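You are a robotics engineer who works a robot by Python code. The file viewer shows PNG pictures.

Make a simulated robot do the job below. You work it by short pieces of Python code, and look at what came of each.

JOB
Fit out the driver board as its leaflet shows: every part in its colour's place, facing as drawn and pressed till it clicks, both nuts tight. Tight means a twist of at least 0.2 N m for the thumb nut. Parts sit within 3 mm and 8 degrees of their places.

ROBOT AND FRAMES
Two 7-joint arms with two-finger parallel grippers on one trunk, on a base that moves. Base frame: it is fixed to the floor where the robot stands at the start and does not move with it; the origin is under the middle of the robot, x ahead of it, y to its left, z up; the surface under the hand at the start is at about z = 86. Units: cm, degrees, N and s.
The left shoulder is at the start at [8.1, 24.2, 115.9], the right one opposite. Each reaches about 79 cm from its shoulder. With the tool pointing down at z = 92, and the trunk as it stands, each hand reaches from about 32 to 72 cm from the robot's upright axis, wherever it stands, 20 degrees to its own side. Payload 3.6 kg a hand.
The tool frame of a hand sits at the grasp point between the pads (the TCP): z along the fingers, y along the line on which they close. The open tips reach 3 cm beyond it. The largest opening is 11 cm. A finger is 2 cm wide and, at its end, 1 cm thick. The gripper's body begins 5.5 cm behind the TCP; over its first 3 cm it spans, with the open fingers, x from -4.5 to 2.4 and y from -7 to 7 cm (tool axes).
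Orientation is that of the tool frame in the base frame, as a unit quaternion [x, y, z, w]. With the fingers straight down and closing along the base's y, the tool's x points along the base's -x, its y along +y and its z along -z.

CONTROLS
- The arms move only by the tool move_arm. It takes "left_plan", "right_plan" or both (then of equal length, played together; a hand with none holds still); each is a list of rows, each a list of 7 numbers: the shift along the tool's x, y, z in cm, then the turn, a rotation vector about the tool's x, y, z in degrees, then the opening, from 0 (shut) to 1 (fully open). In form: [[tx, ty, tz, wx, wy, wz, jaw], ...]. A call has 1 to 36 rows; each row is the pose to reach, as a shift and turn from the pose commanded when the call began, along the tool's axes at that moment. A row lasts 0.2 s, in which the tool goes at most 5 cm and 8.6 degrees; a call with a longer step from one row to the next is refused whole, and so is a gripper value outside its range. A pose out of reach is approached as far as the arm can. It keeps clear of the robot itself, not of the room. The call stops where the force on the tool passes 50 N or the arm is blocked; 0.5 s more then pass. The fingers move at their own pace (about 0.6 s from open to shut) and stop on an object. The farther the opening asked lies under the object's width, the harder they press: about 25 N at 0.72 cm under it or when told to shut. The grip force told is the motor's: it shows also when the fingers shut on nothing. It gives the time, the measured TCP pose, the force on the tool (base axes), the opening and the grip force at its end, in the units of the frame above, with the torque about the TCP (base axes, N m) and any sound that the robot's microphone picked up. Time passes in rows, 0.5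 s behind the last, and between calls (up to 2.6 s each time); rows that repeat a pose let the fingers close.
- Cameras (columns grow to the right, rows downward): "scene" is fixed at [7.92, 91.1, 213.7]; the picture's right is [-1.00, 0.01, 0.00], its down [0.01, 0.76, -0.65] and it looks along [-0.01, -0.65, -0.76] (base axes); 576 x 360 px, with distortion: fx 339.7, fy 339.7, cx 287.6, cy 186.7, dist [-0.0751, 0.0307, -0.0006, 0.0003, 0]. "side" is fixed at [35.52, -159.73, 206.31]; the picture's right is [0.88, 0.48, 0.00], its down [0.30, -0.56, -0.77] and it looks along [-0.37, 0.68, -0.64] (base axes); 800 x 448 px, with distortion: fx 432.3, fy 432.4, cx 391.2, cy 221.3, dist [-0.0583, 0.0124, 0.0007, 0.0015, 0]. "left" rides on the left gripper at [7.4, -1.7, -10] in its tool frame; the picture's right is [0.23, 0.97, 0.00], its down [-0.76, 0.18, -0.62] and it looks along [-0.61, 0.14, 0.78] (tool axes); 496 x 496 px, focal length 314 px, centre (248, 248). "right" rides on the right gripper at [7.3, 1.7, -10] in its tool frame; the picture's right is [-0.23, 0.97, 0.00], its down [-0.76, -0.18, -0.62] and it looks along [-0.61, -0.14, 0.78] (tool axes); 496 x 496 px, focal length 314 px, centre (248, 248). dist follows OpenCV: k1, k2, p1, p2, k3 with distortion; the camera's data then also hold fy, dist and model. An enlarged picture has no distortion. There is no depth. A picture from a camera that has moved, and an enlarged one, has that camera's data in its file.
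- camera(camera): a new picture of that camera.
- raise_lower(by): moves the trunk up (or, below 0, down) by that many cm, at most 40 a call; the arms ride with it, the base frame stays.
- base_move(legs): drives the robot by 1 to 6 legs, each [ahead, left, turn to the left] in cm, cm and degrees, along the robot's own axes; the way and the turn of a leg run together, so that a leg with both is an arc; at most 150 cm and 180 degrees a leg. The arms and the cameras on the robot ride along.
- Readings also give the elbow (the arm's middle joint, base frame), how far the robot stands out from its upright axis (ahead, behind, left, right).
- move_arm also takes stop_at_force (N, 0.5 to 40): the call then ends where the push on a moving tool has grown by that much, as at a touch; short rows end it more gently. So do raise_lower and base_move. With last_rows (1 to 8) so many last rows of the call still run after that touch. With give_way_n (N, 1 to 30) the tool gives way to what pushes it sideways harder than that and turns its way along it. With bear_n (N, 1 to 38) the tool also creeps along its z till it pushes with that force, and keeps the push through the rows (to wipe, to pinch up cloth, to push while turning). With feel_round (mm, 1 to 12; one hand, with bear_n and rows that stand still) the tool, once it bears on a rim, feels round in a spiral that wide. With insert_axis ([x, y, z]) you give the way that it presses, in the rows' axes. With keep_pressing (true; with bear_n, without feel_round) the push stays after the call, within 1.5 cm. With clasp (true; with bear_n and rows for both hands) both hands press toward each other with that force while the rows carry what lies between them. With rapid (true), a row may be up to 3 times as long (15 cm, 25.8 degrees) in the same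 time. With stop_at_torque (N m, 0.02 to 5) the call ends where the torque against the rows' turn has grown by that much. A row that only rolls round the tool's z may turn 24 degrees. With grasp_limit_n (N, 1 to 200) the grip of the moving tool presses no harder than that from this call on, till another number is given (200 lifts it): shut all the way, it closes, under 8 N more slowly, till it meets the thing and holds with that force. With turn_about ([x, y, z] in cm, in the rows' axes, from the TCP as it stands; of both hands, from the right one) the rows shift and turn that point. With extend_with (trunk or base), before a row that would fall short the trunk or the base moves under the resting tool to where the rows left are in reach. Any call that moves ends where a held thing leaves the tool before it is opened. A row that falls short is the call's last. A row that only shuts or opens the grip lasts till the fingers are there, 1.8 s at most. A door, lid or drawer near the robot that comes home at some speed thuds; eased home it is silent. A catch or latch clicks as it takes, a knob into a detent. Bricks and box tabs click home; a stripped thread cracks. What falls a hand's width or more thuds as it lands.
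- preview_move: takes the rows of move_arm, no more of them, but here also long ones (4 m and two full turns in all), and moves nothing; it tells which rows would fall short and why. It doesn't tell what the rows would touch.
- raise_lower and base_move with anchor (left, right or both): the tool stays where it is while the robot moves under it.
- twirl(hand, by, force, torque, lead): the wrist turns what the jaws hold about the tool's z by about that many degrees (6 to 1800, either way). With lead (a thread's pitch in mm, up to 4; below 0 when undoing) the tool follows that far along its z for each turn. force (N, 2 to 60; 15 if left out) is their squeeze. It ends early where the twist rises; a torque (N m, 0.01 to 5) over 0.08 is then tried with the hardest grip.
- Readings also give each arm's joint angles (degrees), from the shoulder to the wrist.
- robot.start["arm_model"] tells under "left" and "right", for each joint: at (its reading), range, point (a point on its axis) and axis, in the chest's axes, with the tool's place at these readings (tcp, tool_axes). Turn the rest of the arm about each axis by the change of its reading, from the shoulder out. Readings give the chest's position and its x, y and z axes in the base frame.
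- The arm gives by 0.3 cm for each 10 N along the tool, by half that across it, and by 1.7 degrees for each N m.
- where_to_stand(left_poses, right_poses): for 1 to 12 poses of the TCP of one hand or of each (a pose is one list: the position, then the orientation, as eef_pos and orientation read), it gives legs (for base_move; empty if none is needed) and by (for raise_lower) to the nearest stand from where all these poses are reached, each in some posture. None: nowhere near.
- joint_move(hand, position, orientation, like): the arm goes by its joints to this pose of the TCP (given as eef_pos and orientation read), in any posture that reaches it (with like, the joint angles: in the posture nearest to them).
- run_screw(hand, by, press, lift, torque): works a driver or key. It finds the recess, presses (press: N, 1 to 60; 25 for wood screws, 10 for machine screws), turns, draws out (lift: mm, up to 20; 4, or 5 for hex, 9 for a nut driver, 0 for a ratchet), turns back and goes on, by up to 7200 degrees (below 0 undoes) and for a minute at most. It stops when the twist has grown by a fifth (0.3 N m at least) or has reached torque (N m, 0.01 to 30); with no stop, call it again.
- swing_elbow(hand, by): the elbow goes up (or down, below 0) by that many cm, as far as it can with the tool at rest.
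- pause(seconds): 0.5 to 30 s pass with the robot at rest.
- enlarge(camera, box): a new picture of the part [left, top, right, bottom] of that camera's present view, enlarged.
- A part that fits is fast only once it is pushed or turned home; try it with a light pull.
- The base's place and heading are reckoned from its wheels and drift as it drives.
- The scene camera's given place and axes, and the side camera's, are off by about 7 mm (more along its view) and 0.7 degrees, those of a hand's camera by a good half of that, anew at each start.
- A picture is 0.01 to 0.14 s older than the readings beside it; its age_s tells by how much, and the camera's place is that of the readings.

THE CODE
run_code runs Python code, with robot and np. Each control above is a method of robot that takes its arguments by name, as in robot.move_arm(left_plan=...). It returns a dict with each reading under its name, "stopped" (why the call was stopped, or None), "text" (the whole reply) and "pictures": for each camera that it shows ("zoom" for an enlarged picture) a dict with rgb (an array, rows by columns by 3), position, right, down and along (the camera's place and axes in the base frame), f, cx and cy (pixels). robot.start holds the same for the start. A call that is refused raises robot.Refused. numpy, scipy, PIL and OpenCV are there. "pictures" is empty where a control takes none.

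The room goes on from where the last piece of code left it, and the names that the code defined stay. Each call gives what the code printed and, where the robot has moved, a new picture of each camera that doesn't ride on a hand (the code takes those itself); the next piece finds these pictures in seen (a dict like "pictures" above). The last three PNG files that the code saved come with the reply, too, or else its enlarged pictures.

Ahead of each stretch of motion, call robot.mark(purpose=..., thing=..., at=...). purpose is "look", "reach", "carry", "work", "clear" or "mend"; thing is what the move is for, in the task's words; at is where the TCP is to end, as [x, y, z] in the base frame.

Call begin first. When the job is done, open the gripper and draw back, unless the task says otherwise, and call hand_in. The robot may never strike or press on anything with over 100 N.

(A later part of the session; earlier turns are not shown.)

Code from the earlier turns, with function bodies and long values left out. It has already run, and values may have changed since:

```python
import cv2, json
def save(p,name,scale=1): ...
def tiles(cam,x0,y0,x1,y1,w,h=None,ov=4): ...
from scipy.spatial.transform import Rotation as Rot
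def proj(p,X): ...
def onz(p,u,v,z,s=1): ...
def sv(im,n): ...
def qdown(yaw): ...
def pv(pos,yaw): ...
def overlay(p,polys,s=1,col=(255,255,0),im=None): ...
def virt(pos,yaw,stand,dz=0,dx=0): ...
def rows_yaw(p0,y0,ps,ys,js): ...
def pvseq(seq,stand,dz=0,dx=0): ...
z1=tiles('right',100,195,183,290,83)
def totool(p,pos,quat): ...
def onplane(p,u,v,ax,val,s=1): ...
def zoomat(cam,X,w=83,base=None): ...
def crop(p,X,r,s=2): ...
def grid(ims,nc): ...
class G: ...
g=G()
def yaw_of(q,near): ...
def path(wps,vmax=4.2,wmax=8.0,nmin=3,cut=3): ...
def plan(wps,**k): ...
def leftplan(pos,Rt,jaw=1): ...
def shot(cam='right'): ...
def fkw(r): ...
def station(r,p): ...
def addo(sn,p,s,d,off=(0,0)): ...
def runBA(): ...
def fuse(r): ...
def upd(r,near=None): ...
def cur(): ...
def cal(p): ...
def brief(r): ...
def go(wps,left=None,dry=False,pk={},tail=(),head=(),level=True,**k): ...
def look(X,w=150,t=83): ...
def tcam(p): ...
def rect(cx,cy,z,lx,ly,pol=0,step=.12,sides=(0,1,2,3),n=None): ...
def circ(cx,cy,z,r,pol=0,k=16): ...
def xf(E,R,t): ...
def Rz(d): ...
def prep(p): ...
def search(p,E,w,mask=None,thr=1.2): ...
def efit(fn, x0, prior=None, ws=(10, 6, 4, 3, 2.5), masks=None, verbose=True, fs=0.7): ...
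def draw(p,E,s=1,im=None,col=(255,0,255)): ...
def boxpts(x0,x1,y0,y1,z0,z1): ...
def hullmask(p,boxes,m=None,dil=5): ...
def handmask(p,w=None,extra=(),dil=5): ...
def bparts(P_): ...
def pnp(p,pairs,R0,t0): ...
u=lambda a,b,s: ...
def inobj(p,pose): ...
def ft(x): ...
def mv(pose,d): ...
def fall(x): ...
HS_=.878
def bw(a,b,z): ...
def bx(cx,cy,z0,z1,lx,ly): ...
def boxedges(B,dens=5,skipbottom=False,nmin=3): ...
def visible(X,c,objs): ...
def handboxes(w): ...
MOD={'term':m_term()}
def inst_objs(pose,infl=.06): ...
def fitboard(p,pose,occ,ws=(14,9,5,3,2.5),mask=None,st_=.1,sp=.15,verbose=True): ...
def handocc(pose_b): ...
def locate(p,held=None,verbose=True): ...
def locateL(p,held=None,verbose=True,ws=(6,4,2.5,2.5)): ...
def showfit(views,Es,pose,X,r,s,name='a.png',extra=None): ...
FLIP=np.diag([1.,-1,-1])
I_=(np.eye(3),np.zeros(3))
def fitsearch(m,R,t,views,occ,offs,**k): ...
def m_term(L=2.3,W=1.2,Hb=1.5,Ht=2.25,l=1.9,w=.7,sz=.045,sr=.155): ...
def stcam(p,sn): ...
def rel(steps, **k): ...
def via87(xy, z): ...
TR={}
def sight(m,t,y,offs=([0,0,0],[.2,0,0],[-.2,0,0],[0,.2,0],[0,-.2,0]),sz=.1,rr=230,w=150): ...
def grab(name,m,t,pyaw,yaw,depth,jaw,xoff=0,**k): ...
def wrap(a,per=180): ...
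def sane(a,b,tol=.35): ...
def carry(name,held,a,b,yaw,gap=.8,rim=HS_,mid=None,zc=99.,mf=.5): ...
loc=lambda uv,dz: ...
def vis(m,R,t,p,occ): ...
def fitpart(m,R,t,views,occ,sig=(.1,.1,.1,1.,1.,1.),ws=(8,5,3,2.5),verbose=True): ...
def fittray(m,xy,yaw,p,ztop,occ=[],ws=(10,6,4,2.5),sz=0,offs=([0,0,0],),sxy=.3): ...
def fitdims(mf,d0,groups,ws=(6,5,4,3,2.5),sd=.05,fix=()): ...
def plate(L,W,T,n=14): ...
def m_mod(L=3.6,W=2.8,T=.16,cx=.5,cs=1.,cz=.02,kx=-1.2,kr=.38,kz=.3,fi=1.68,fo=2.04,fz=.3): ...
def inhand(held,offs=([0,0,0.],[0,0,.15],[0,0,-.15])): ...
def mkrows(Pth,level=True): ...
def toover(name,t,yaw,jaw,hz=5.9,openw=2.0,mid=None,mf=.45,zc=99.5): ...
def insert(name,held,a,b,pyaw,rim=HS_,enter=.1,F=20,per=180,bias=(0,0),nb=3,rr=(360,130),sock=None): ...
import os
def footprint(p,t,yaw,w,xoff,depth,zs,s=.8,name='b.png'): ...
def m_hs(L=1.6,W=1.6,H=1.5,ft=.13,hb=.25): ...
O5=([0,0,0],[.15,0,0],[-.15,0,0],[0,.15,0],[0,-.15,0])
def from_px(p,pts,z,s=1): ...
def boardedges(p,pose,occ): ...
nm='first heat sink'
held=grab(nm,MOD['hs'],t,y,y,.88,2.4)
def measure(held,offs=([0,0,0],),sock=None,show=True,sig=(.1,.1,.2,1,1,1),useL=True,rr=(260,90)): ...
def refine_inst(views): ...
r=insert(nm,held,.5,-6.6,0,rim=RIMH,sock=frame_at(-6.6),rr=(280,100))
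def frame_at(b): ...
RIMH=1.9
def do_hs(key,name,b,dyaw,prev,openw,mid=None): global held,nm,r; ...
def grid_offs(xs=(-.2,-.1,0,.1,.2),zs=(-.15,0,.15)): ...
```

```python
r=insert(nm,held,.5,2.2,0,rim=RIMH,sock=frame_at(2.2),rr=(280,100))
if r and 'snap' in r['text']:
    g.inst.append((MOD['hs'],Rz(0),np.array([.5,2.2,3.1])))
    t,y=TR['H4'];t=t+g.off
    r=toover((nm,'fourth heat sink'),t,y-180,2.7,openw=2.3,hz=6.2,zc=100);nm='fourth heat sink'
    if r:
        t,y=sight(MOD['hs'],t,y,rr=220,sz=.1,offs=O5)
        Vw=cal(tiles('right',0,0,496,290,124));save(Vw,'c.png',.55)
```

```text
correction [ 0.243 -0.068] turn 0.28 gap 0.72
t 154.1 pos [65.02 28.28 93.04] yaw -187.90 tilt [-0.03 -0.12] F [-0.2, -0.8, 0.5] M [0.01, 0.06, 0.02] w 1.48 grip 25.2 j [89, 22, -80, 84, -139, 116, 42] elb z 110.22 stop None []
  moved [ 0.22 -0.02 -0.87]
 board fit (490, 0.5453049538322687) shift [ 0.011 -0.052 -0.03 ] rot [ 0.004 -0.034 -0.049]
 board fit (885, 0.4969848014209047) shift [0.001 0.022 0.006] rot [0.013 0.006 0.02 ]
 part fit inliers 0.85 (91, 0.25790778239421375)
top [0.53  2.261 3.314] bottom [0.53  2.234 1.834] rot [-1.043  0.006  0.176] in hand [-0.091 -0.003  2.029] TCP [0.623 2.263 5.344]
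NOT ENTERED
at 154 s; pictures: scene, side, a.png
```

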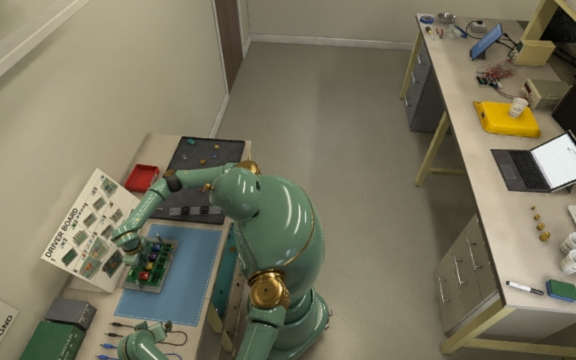

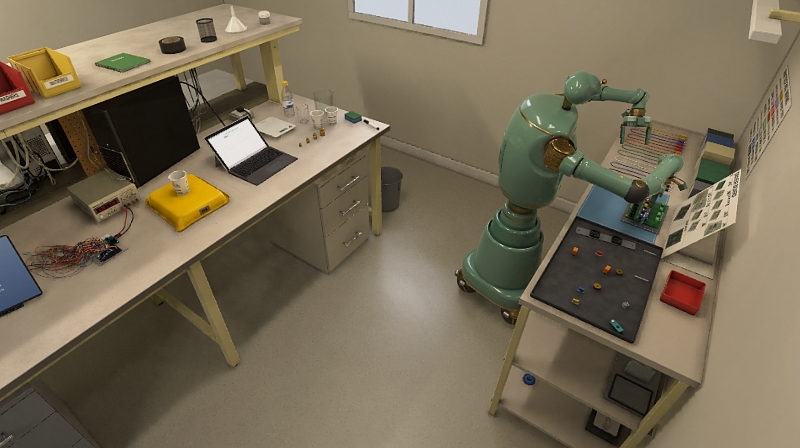

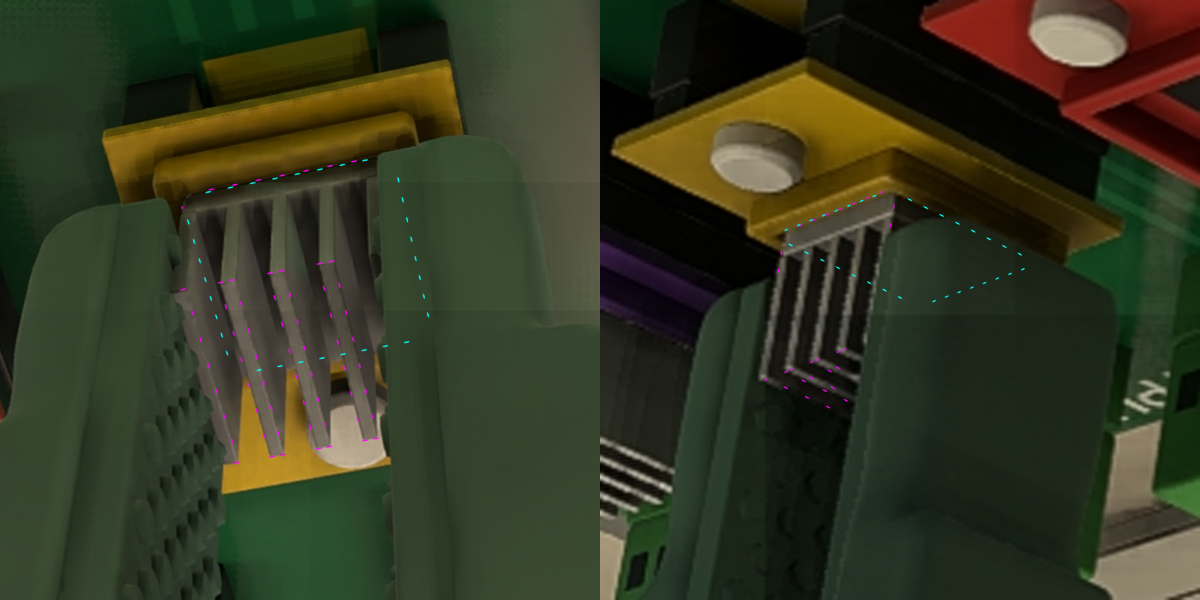

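```python
r=rel([(-.02,-.04,0,0,0)]*3,bear_n=20);measure(held,[[0,0,0]],frame_at(2.2),rr=(280,100),show=False)
def insert(name,held,a,b,pyaw,rim=HS_,enter=.1,F=20,per=180,bias=(0,0),nb=3,rr=(360,130),sock=None,sig=(.1,.1,.2,1,1,1)):
    c=np.array([a,b])-(.65*g.bot[:2]+.35*g.pp[1][:2])+bias;dy=wrap(pyaw-g.eul[2],per);dz=g.bot[2]-rim
    o=(g.pp[1]-g.Tb[1]);c=c-((Rz(dy)@o)-o)[:2]
    print('correction',c,'turn %.2f'%dy,'gap %.2f'%dz)
    robot.mark(purpose='work',thing=name,at=list(map(float,g.p+g.B[0]@np.r_[c,-dz-.5])))
    zs=[min(.15,dz*.25),dz*.6,dz-.08 if dz>.3 else dz*.8,dz+enter*.5,dz+enter]
    r=rel([(*c,-z,dy,0) for z in zs],stop_at_force=6)
    measure(held,[[0,0,z] for z in(0,.2)],sock,rr=rr,sig=sig);e=np.array([a,b])-.5*(g.bot[:2]+g.pp[1][:2])
    free=not r['stopped'] and r['right_ft_force'][2]<1.8
    if abs(e).max()>(.07 if free else .045) and g.bot[2]>rim-.1: print('NOT ENTERED');return None
    e=e*.7 if free else e*0
    r=rel([(*e,0,0,0)]*nb,bear_n=F);measure(held,[[0,0,z] for z in(0,.2,.4)],sock,rr=rr,sig=sig);return r
if 'snap' in r['text']:
    g.inst.append((MOD['hs'],Rz(0),np.array([.5,2.2,3.1])))
    t,y=TR['H4'];t=t+g.off
    r=toover((nm,'fourth heat sink'),t,y-180,2.7,openw=2.3,hz=6.2,zc=100);nm='fourth heat sink'
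    if r:
        t,y=sight(MOD['hs'],t,y,rr=220,sz=.1,offs=O5)
        Vw=cal(tiles('right',0,0,496,290,124));save(Vw,'c.png',.55)
```

```text
t 154.9 pos [65.05 28.25 92.85] yaw -187.90 tilt [0.11 0.01] F [-0.9, -2.6, 18.6] M [-0.12, 0.07, -0.01] w 1.48 grip 24.4 j [89, 22, -80, 84, -139, 116, 42] elb z 110.4 stop None ['heard: snap']
  moved [ 0.03 -0.03 -0.2 ]
 board fit (468, 0.5367478777859653) shift [ 0.047 -0.02  -0.004] rot [ 0.049  0.002 -0.009]
 board fit (879, 0.4788328196203366) shift [ 0.112  0.026 -0.073] rot [-0.049  0.069 -0.031]
 part fit inliers 0.76 (76, 0.37292782783068906)
top [0.539 2.201 3.108] bottom [0.563 2.189 1.628] rot [-0.456 -0.947  0.123] in hand [-0.085  0.001  2.012] TCP [0.62  2.203 5.12 ]
t 161.5 pos [ 62.1  -35.14  92.9 ] yaw -231.62 tilt [-0.31  0.16] F [-0.7, 0.3, -0.6] M [0.01, 0.0, 0.02] w 2.6 grip 0.1 j [80, 83, -74, 56, -122, 104, 3] elb z 114.02 stop None []
 part fit inliers 0.97 (115, 0.1717216398237512)
seen at [ 61.742 -35.029  87.783] yaw -51.84 diff [-0.08   0.024 -0.027]
at 162 s; pictures: scene, side, b.png, c.png
```

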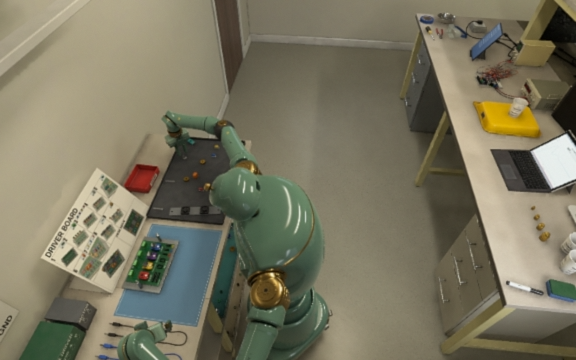

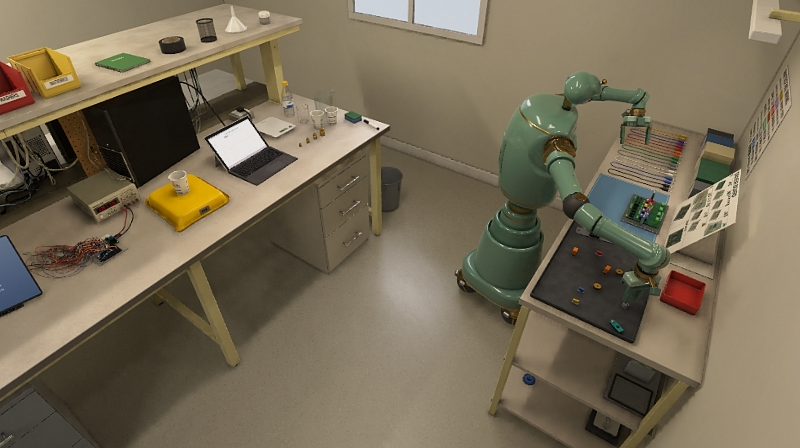

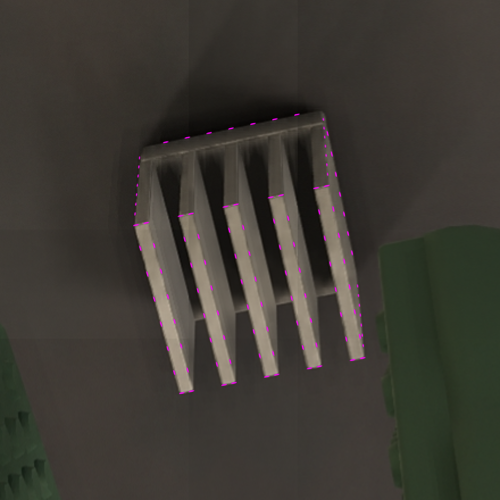

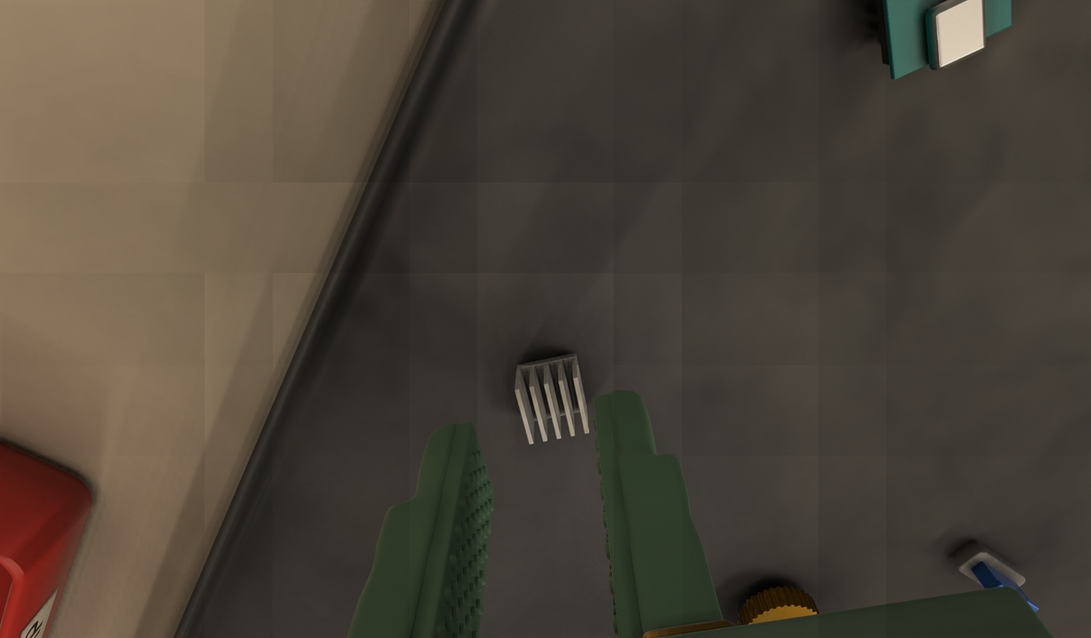

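```python
XZ=[np.array([x,0,z]) for x in(-.2,-.1,0,.1,.2) for z in(-.15,0,.15)]
def inhand(held,offs=XZ,sig=(.1,.1,.1,1,1,1),rr=330):
    Vg=look(g.p-[0,0,2],170);tc=tcam(Vg);g.Vg=tc;pp=fitsearch(held[0],held[1],held[2],[tc],[(np.eye(3),np.zeros(3),handboxes(g.r['right_width']),.02)],np.array(offs),sig=sig)
    print('in hand',pp[1],Rot.from_matrix(FLIP@pp[0]).as_euler('xyz',degrees=True));showfit([tc],g.Es,pp,pp[1]+[0,0,held[0]['h']/2],(rr,),500,'b.png');held[1],held[2]=pp
held=grab(nm,MOD['hs'],t,y,y-180,.8,2.4);inhand(held)
r=carry(nm,held,.5,6.6,g.byaw-180,zc=100.5,gap=.55,rim=RIMH)
if r:
    g.Tb=(g.B[0].T@g.R,g.B[0].T@(g.p-g.B[1]))
    measure(held,grid_offs((-.1,0,.1)),frame_at(6.6),rr=(280,100),sig=(.1,.1,.1,.5,.5,1))
    if sane(.5,6.6,.45): r=insert(nm,held,.5,6.6,0,rim=RIMH,sock=frame_at(6.6),rr=(280,100),sig=(.1,.1,.1,.5,.5,1))
os.remove('b.png')
```

```text
t 163.3 pos [ 61.64 -35.01  89.94] yaw -232.01 tilt [0.16 0.19] F [0.5, 0.1, 0.3] M [-0.03, 0.02, -0.02] w 1.49 grip 24.5 j [75, 84, -75, 57, -116, 96, 7] elb z 113.84 stop None []
 part fit inliers 0.96 (70, 0.21967686266244382)
in hand [ 0.11  -0.007  2.138] [-0.257  1.008 -0.823]
t 167.9 pos [65.32 32.74 94.02] yaw -187.92 tilt [-0.   -0.05] F [-0.2, 0.3, -0.9] M [-0.01, -0.02, -0.01] w 1.48 grip 25.3 j [91, 14, -81, 76, -139, 116, 42] elb z 111.64 stop None []
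 board fit (400, 0.4430318319910384) shift [ 0.043 -0.064  0.032] rot [-0.149 -0.04  -0.088]
 board fit (933, 0.4811385061211564) shift [-0.111 -0.048  0.062] rot [ 0.028 -0.029  0.035]
 part fit inliers 0.81 (99, 0.3365214764219387)
top [0.383 6.72  4.034] bottom [0.375 6.713 2.554] rot [-0.25   0.279 -0.015] in hand [ 0.114 -0.002  2.23 ] TCP [0.27  6.714 6.264]
correction [ 0.122 -0.115] turn 0.02 gap 0.65
t 169.1 pos [65.38 32.6  93.34] yaw -187.87 tilt [ 0.   -0.09] F [0.1, 0.4, 0.1] M [-0.02, 0.0, -0.02] w 1.48 grip 24.5 j [90, 14, -81, 75, -139, 115, 42] elb z 110.77 stop None []
  moved [ 0.08 -0.13 -0.68]
 board fit (399, 0.44230875812559234) shift [-0.014 -0.094  0.018] rot [-0.197 -0.006 -0.054]
 board fit (910, 0.4855058055274205) shift [0.007 0.    0.001] rot [-0.01  -0.    -0.045]
 part fit inliers 0.80 (96, 0.29947089567534346)
top [0.516 6.623 3.38 ] bottom [0.503 6.619 1.9  ] rot [-0.126  0.521 -0.059] in hand [ 0.115 -0.001  2.223] TCP [0.402 6.617 5.603]
t 170.0 pos [65.43 32.61 93.09] yaw -187.90 tilt [0.3  0.22] F [-1.7, -0.7, 18.0] M [-0.07, 0.05, 0.0] w 1.48 grip 25.1 j [90, 14, -81, 75, -139, 115, 42] elb z 110.9 stop None ['heard: snap']
  moved [ 0.04  0.01 -0.25]
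 board fit (393, 0.48935120826419376) shift [ 0.075 -0.046  0.047] rot [ 0.029 -0.024 -0.07 ]
 board fit (906, 0.4770835580208913) shift [ 0.12   0.035 -0.063] rot [-0.096  0.052 -0.019]
 part fit inliers 0.86 (76, 0.3777044079905849)
top [0.5   6.595 3.099] bottom [0.505 6.571 1.619] rot [-0.894 -0.207 -0.036] in hand [0.129 0.001 2.212] TCP [0.361 6.587 5.31 ]
at 170 s; pictures: scene, side, a.png
```

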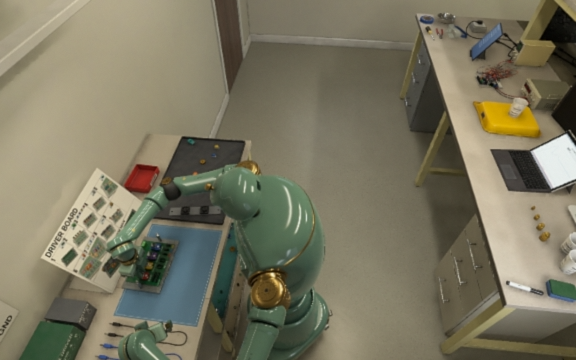

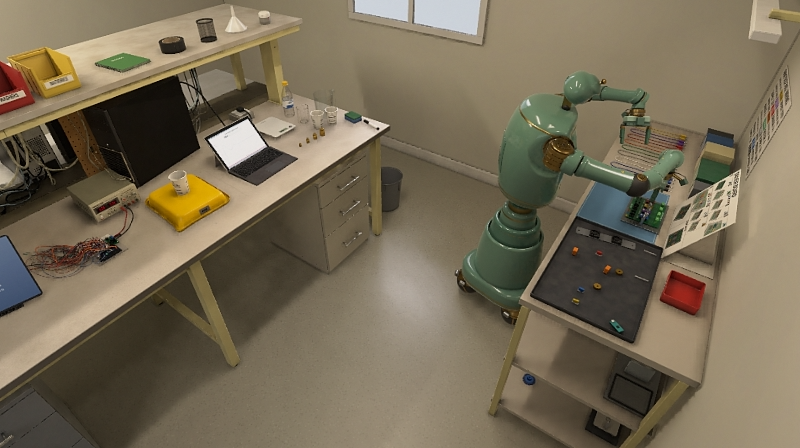

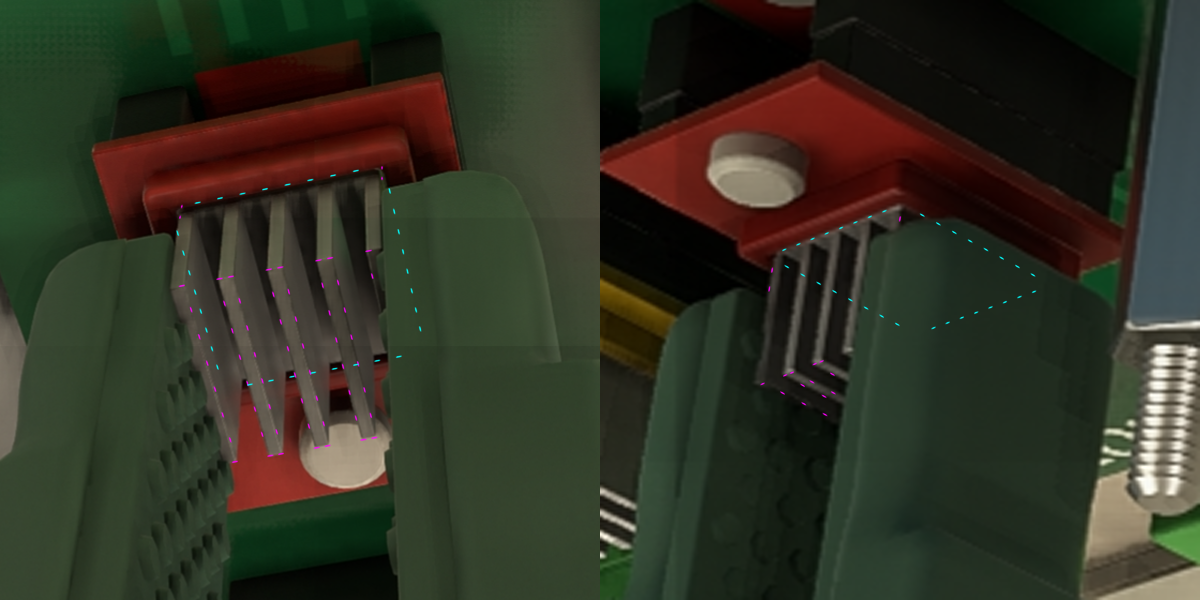

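```python
g.inst.append((MOD['hs'],Rz(0),np.array([.5,6.6,3.1])))
z1s=stcam(z1,'s0')
for zt in (87.5,):
    c_=[onz(z1s,*a,zt,1.5) for a in ((441,530),(543,566),(475,716),(378,683))];c0=np.mean(c_,0);ax=(c_[0]+c_[1]-c_[2]-c_[3])/2;ya=np.degrees(np.arctan2(ax[1],ax[0]));print(c0,ya,[Rz(-ya)@(c-c0) for c in c_])
    loc=lambda uv,dz:Rz(-ya)@(onz(z1s,*uv,zt+dz,1.5)-c0)
    print('chip',[loc(a,.08) for a in((433,624),(480,640),(468,670),(420,654))],'usb',[loc(a,.35) for a in((466,552),(508,568),(496,600),(455,585))])
def m_ctl(L=4.5,W=1.8,T=.16,cx=-.35,cs=.9,cz=.08,ux=1.85,ul=.85,uw=.78,uz=.35):
    pcb=bx(0,0,-T,0,L,W);Ep,sl=plate(L,W,T);usb=bx(ux,0,0,uz,ul,uw)
    Eu=rect(ux,0,uz+.003,ul,uw,0,n=(5,5))
    E=np.vstack([Ep,rect(cx,0,cz+.004,cs,cs,0,n=(8,8)),Eu])
    return dict(boxes=[pcb,usb,bx(0,0,-.7,-T,4.2,1.75)],E=E,h=1.3,sil=np.r_[sl,np.zeros(len(E)-len(sl),bool)])
MOD['ctl']=m_ctl()
print(g.r['robot x, y, heading'])
c=crop(z1s,c0,110);sv(draw(c,xf(MOD['ctl']['E'],Rz(ya),c0),3),'a.png');cC,yC=c0,ya
```

```text
[ 60.183 -46.344  87.5  ] 139.94424724989867 [array([2.325, 1.045, 0.   ]), array([ 2.353, -1.045,  0.   ]), array([-2.331, -1.035,  0.   ]), array([-2.346,  1.035,  0.   ])]
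chip [array([-0.124,  0.483,  0.08 ]), array([-0.107, -0.498,  0.08 ]), array([-1.037, -0.521,  0.08 ]), array([-1.059,  0.487,  0.08 ])] usb [array([2.324, 0.447, 0.35 ]), array([ 2.304, -0.419,  0.35 ]), array([ 1.367, -0.456,  0.35 ]), array([1.375, 0.393, 0.35 ])]
[10.13, 26.17, 11.5]
at 170 s; pictures: a.png
```

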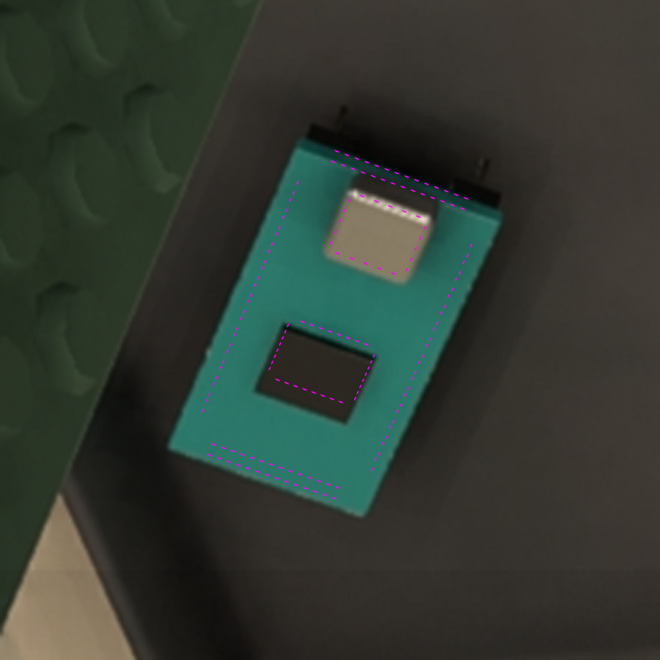

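```python
dc=np.array([4.6,2.1,.16,-.5,1.,.1,1.85,.9,.85,.38]);MOD['ctl']=m_ctl(*dc)
t,y,_=fittray(MOD['ctl'],cC[:2],yC,z1s,87.5,ws=(5,3,2.5));TR['ctl']=(t,y);print(t,y)
sh=np.array([-.84,-6.95,0]);t=t+g.off
r=toover((nm,'controller'),t-sh+Rz(y)@[.3,0,0],y-360,3.0,openw=2.3,hz=7.0,zc=100);nm='controller'
if r:
    robot.mark(purpose='reach',thing=nm,at=list(map(float,g.p+sh)))
    d_=Rz(-11.5)@sh;r=robot.base_move(legs=[[float(d_[0]),float(d_[1]),0]]);upd(r);brief(r);print(r['robot x, y, heading'])
    t,y=sight(MOD['ctl'],t,y,rr=380,sz=.1,w=200)
    footprint(g.V,t,y-360,2.65,.3,.6,(87.55,),.6,'a.png')
```

```text
part fit inliers 0.93 (122, 0.36689232081186324)
[ 60.224 -46.382  87.5  ] 139.39175919917983
t 176.8 pos [ 60.68 -39.37  93.48] yaw -220.39 tilt [0.04 0.22] F [0.2, 0.5, -0.2] M [-0.01, 0.0, 0.01] w 3.01 grip 0.0 j [82, 82, -75, 44, -123, 105, -19] elb z 114.13 stop None []
t 178.5 pos [ 59.94 -46.18  93.55] yaw -220.37 tilt [0.13 0.16] F [0.8, 0.5, 0.1] M [0.01, 0.01, 0.01] w 3.01 grip 0.1 j [83, 82, -75, 44, -123, 105, -19] elb z 114.1 stop None []
[8.88, 19.33, 11.7]
 part fit inliers 0.76 (100, 0.19500645431429486)
seen at [ 60.048 -46.35   87.575] yaw 139.39 diff [-0.026  0.182  0.035]
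at 178 s; pictures: scene, side, b.png, a.png
```

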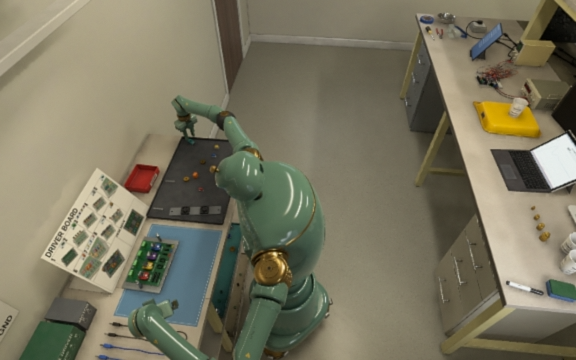

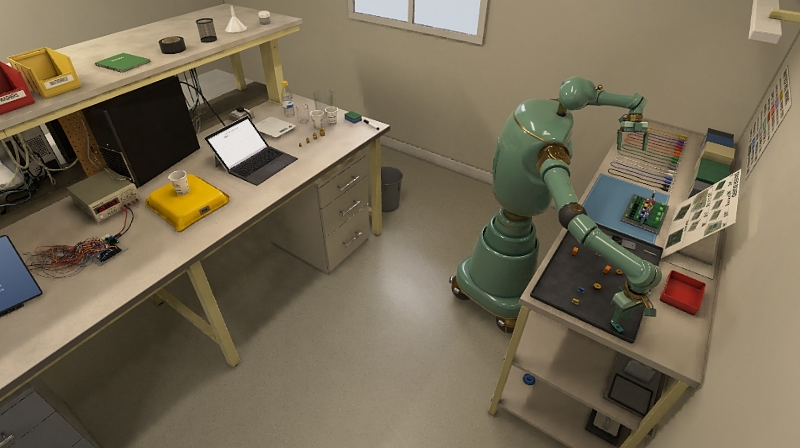

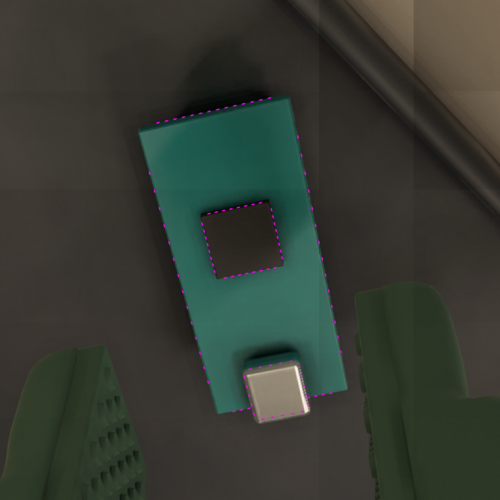

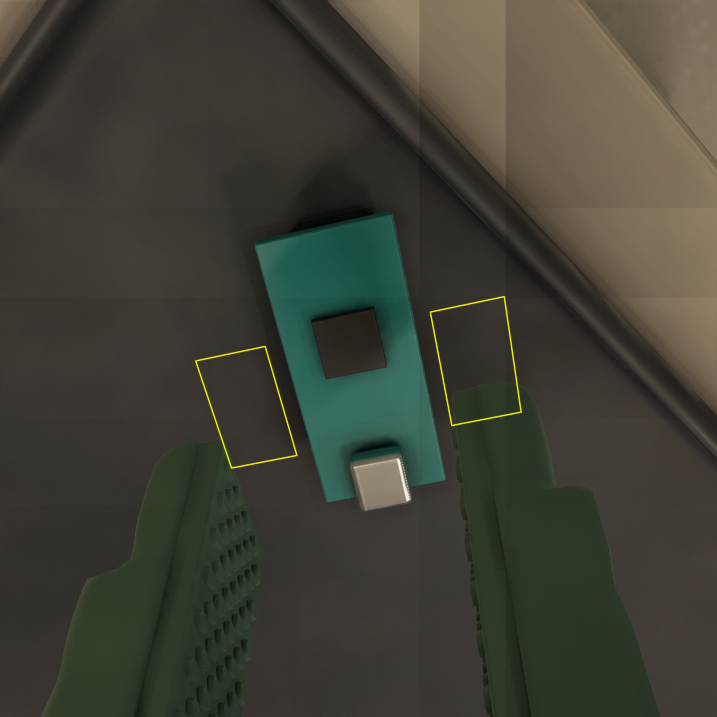

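```python
dc,ps=fitdims(m_ctl,dc,[(Rz(y),t,[g.V],[(g.R,g.p,handboxes(3.0),.05)]),(Rz(TR['ctl'][1]),TR['ctl'][0],[z1s],[])],fix=(0,1,2),ws=(6,4,3,2.5));print(dc,ps[0][1]);MOD['ctl']=m_ctl(*dc);t=ps[0][1]
held=grab(nm,MOD['ctl'],t,y,y-360,.58,2.7,xoff=.1);inhand(held,rr=400)
```

```text
edges [101, 122] med px 0.17
[ 4.6    2.1    0.16  -0.48   1.001  0.077  1.882  0.978  0.879  0.367] [ 60.048 -46.346  87.565]
t 180.5 pos [ 59.96 -46.29  89.95] yaw -220.58 tilt [-0.05  0.22] F [-0.2, -0.3, -0.1] M [-0.02, 0.02, 0.0] w 2.02 grip 25.4 j [76, 80, -75, 41, -117, 98, -17] elb z 113.02 stop None []
 part fit inliers 0.92 (78, 0.2106696484239258)
in hand [ 0.038 -0.025  2.452] [   1.728   -0.827 -179.535]
at 180 s; pictures: scene, side, b.png
```

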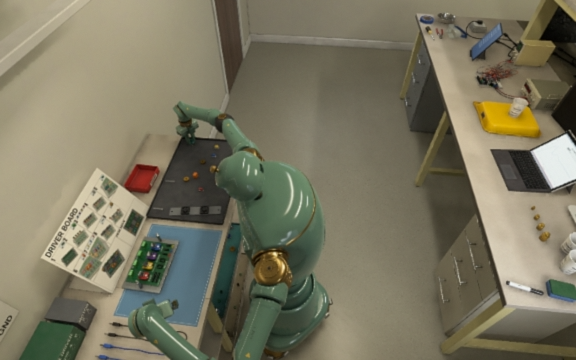

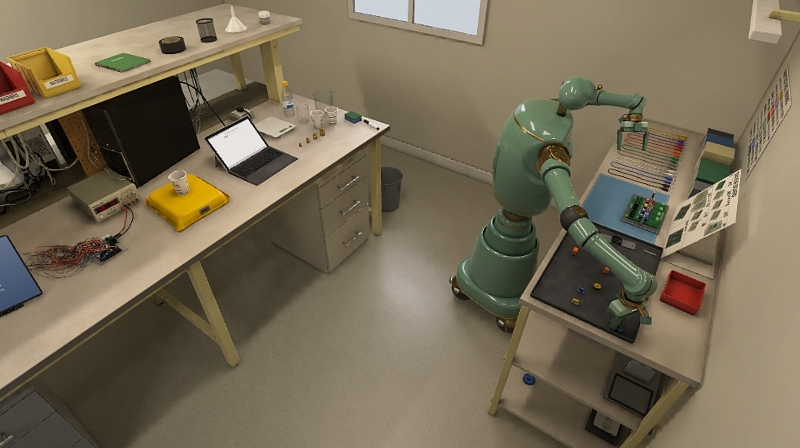

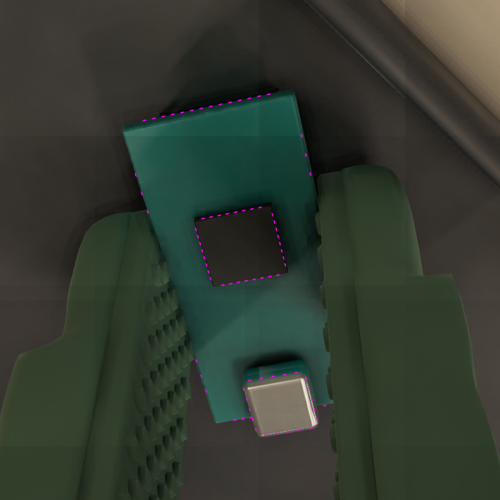

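```python
tg=bw(-4.75,6.2,9.6);sh=np.array([1.05,6.9,0])
robot.mark(purpose='carry',thing=nm,at=list(map(float,tg)))
r=go([((g.p[0],g.p[1],96),g.yaw,0),((57,-12,99.5),-250,0),(tg-sh+[0,-6,1.5],g.byaw-270,0),(tg-sh,g.byaw-270,0)])
if r:
    d_=Rz(-11.7)@sh;r=robot.base_move(legs=[[float(d_[0]),float(d_[1]),0]]);upd(r);brief(r);print(r['robot x, y, heading'])
    V=cal(tiles('right',0,0,496,290,124))
    occ=[(g.R,g.p,handboxes(g.r['right_width']),.08),(g.R@held[1],g.p+g.R@held[2],held[0]['boxes'],.15)]
    best=None
    for o in [(0,0),(.25,0),(-.25,0),(0,.25),(0,-.25)]:
        ps=fitboard(V,(g.B[0],g.B[1]+np.r_[o,0]),occ,ws=(16,12,8,5,3,2.5),sp=.4)
        if best is None or g.fitinfo[1]/g.fitinfo[0]<best[0]: best=(g.fitinfo[1]/g.fitinfo[0],ps)
    ps=best[1];print(ps[1],Rot.from_matrix(ps[0]).as_euler('xyz',degrees=True))
    sv(draw(V,xf(boardedges(V,ps,occ),*ps),.7),'a.png')
```

```text
t 185.0 pos [59.2  26.01 97.67] yaw -277.84 tilt [-0.11  0.22] F [0.5, 1.0, -0.4] M [0.0, 0.0, 0.0] w 2.02 grip 25.1 j [91, 16, -75, 90, -144, 127, 136] elb z 111.48 stop None []
t 186.5 pos [60.2  32.89 97.58] yaw -277.79 tilt [-0.08  0.26] F [-0.1, -0.6, -0.1] M [-0.01, 0.0, 0.0] w 2.02 grip 25.0 j [91, 16, -75, 90, -144, 127, 136] elb z 110.95 stop None []
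[10.15, 26.4, 12.0]
 board fit (662, 0.39876130231131796) shift [-0.036 -0.021 -0.035] rot [ 0.017 -0.021 -0.032]
 board fit (448, 0.4324626384921907) shift [-0.097 -0.046 -0.046] rot [-0.004 -0.323 -0.079]
 board fit (670, 0.4098316340932947) shift [ 0.215 -0.021 -0.035] rot [ 0.019 -0.018 -0.035]
 board fit (410, 0.5701198191843058) shift [-0.002 -0.03  -0.031] rot [-0.303  0.13  -0.039]
 board fit (419, 0.7693505878896036) shift [-0.071  0.015  0.033] rot [ 1.831 -0.147  0.196]
[64.043 26.16  87.694] [ 0.02  -0.019 -7.972]
at 187 s; pictures: scene, side, a.png
```

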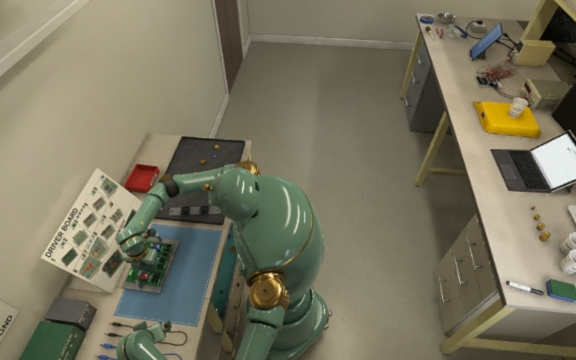

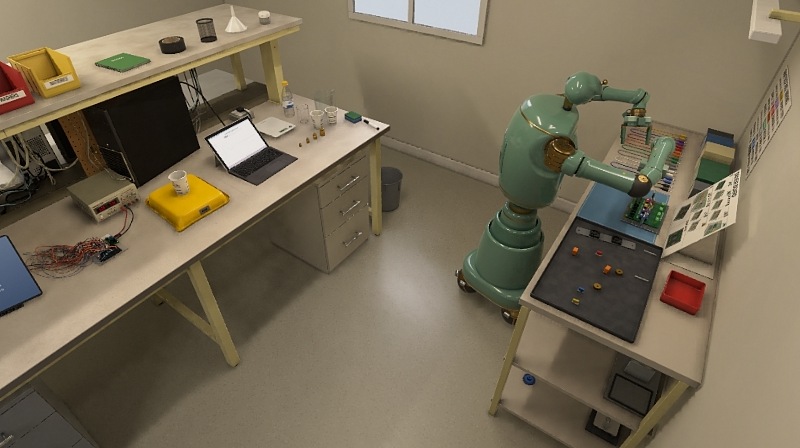

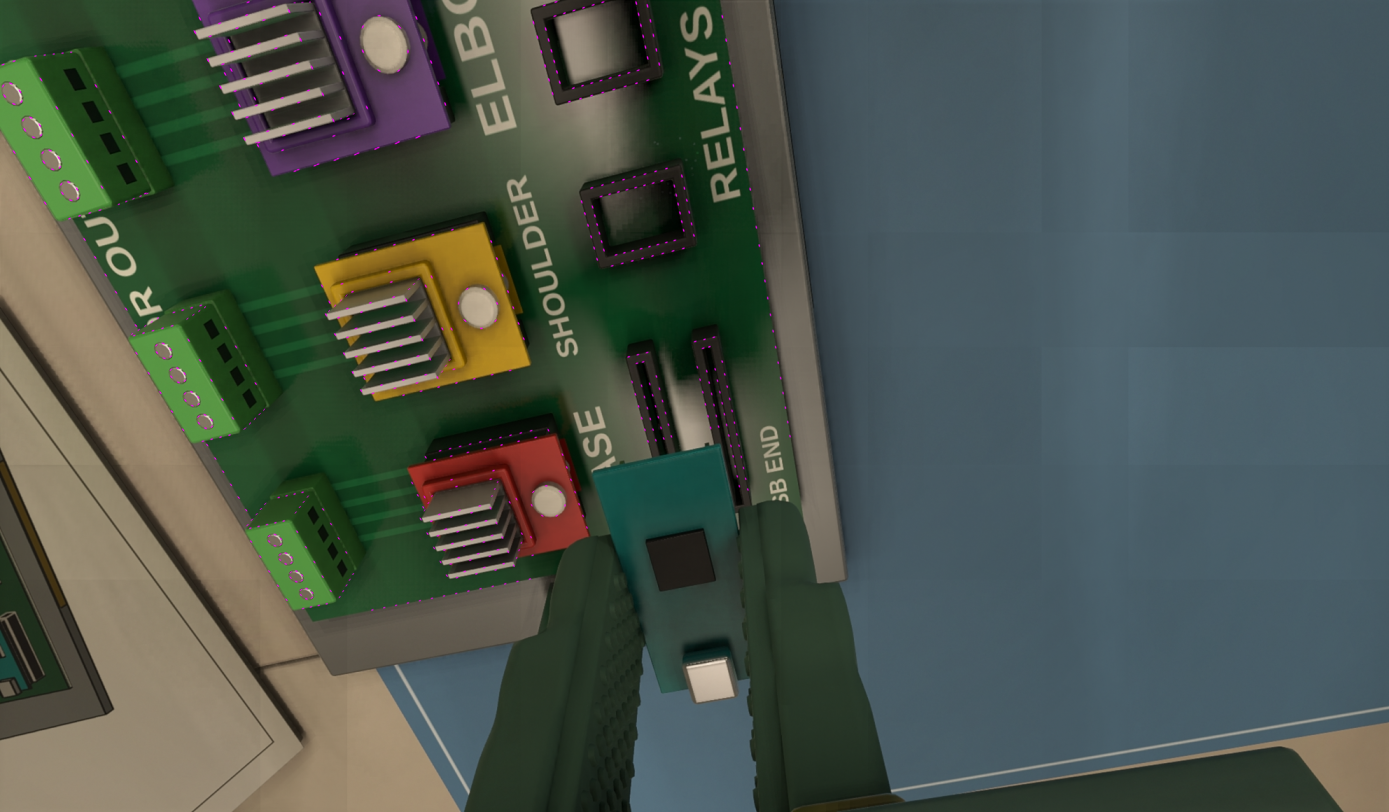

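```python
Bo=g.B;g.B=(Rz(-7.96),np.array([64.07,26.14,87.71]));g.byaw=-7.96
cw=Bo[0]@g.Lc[0]+Bo[1];Rw=Bo[0]@g.Lc[1];cw=Rz(.5)@(cw-[10.13,26.17,0])+[10.15,26.4,0];Rw=Rz(.5)@Rw
g.Lc=(g.B[0].T@(cw-g.B[1]),g.B[0].T@Rw)
Rv=Rot.from_quat(qdown(g.byaw-270)).as_matrix();tg=bw(-4.75,6.2,HS_+.6)-Rv@(held[2]+[0,0,1.3])
robot.mark(purpose='carry',thing=nm,at=list(map(float,tg)))
r=go([(tg,g.byaw-270,0)],pk=dict(vmax=2))
g.Tb=(g.B[0].T@g.R,g.B[0].T@(g.p-g.B[1]))
l=locateL(tiles('left',120,150,300,275,83),held,ws=(12,9,6,4,2.5))
measure(held,grid_offs((-.1,0,.1)),'C',rr=(400,140))
```

```text
t 187.9 pos [60.26 33.11 92.89] yaw -277.79 tilt [-0.13  0.21] F [-1.0, 0.3, -0.3] M [0.0, 0.03, 0.02] w 2.02 grip 25.4 j [86, 16, -78, 89, -144, 120, 140] elb z 108.61 stop None []
 board fit (607, 0.5295796628437985) shift [-0.047  0.258 -0.131] rot [-0.182  0.656 -1.038]
 board fit (296, 0.5390833110978568) shift [ 0.     0.124 -0.087] rot [0.088 0.152 0.121]
 board fit (592, 0.5652528752955885) shift [-0.102  0.163  0.077] rot [ 0.053  0.214 -0.066]
 part fit inliers 0.72 (118, 0.2775001086544008)
top [-4.724  6.151  2.933] bottom [-4.712  6.137  1.633] rot [-0.539  0.642 89.698] in hand [ 0.115 -0.001  2.327] TCP [-4.726  6.262  5.26 ]
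at 188 s; pictures: scene, side, a.png
```

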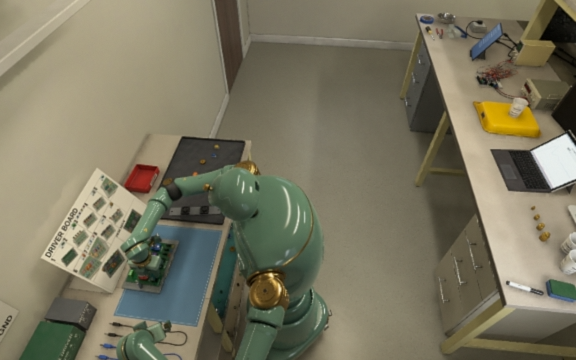

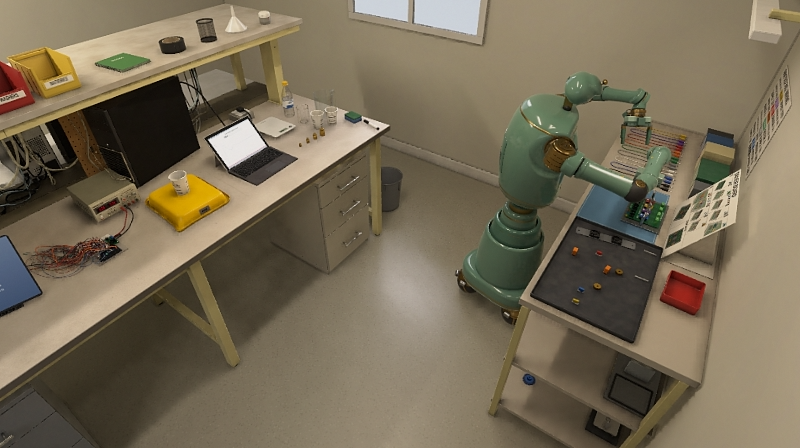

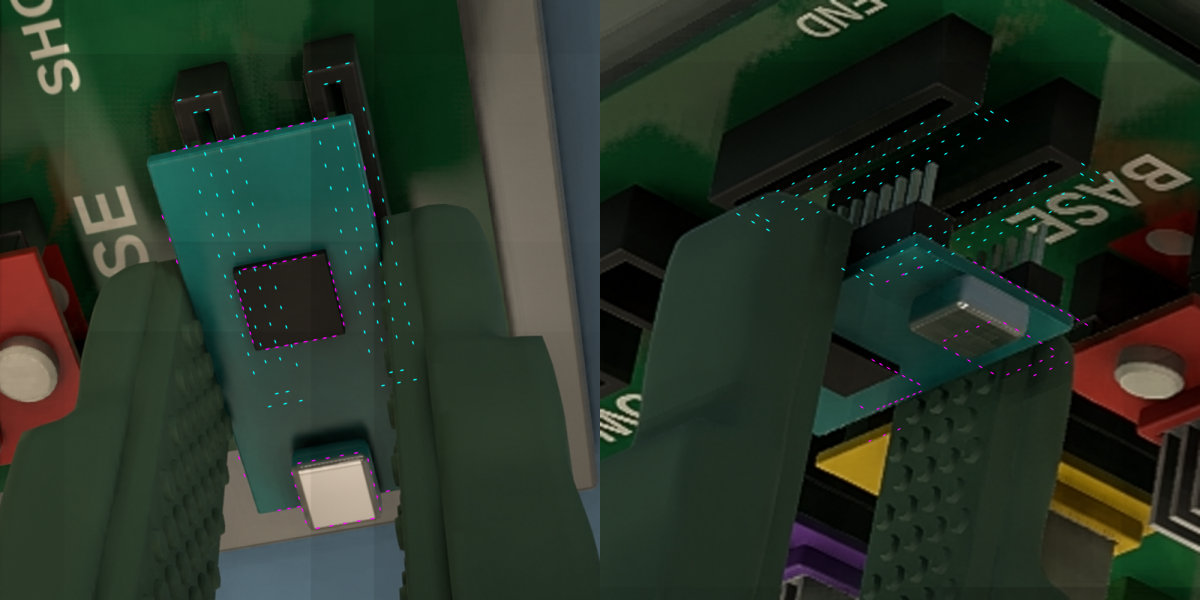

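```python
def relocL(Lp,R0,c0,held):
    q=dict(Lp);q.update(position=c0,right=R0[:,0],down=R0[:,1],along=R0[:,2])
    occ=[handocc(I_)]+([(g.Tb[0]@held[1],g.Tb[1]+g.Tb[0]@held[2],held[0]['boxes'],.2)] if held else [])
    E=boardedges(q,I_,occ);uv=proj(q,E[:,:3]);t=proj(q,E[:,:3]+.01*E[:,3:6])-uv;t/=np.linalg.norm(t,axis=1)[:,None];n=np.c_[-t[:,1],t[:,0]]
    I=prep(q);gx=cv2.Sobel(I,cv2.CV_32F,1,0);gy=cv2.Sobel(I,cv2.CV_32F,0,1);Hh,Ww=I.shape[:2];best=[]
    for dx in range(-40,41,2):
        for dy in range(-40,41,2):
            x=(uv[:,0]+dx).clip(0,Ww-1).astype(int);y=(uv[:,1]+dy).clip(0,Hh-1).astype(int)
            best.append((np.sqrt(np.linalg.norm(gx[y,x]*n[:,:1]+gy[y,x]*n[:,1:],axis=1)).mean(),dx,dy))
    best.sort(reverse=True);print(best[:3]);_,dx,dy=best[0]
    d=np.linalg.norm(c0)/q['f'];g.Lc=(c0-R0[:,0]*dx*d-R0[:,1]*dy*d,R0)
    return locateL(Lp,held,ws=(5,4,3,2.5))
Lp=tiles('left',120,150,300,275,83)
l=relocL(Lp,g.B[0].T@Rw,g.B[0].T@(cw-g.B[1]),held)
held[2]=np.array([.038,0,2.452]);measure(held,grid_offs((-.1,0,.1)),'C',rr=(400,140))
```

```text
[(np.float64(9.542900644493896), 4, -6), (np.float64(9.540314355307027), 2, -8), (np.float64(9.47659408086943), 0, -8)]
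 board fit (630, 0.46171821005111824) shift [-0.006  0.014 -0.035] rot [-0.32  -0.024  0.141]
 board fit (291, 0.5564657791743323) shift [ 0.     0.117 -0.059] rot [0.036 0.272 0.009]
 board fit (636, 0.4897678164260587) shift [ 0.007 -0.012 -0.007] rot [-0.017 -0.011  0.001]
 part fit inliers 0.75 (130, 0.23115061198097459)
top [-4.738  6.138  2.927] bottom [-4.722  6.12   1.628] rot [-0.67   0.794 89.817] in hand [0.129 0.002 2.303] TCP [-4.741  6.259  5.231]
at 188 s; pictures: a.png
```

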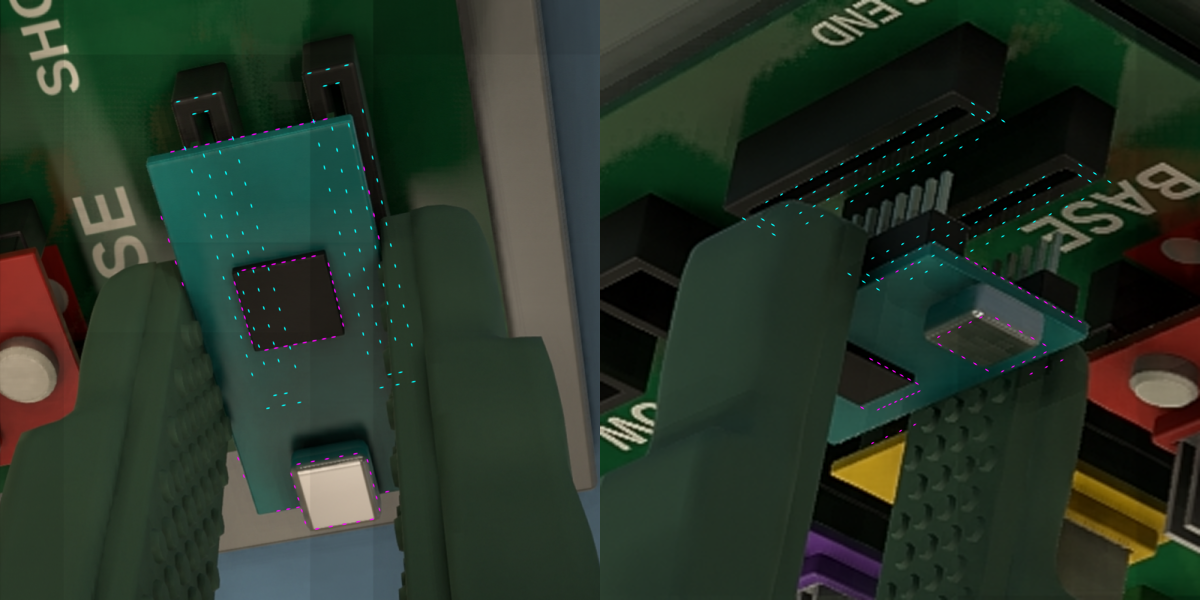

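```python
l=g.views[1];sv(draw(l,boardedges(l,I_,[handocc(I_)]),1.3),'a.png')
```

```text
at 188 s; pictures: a.png
```

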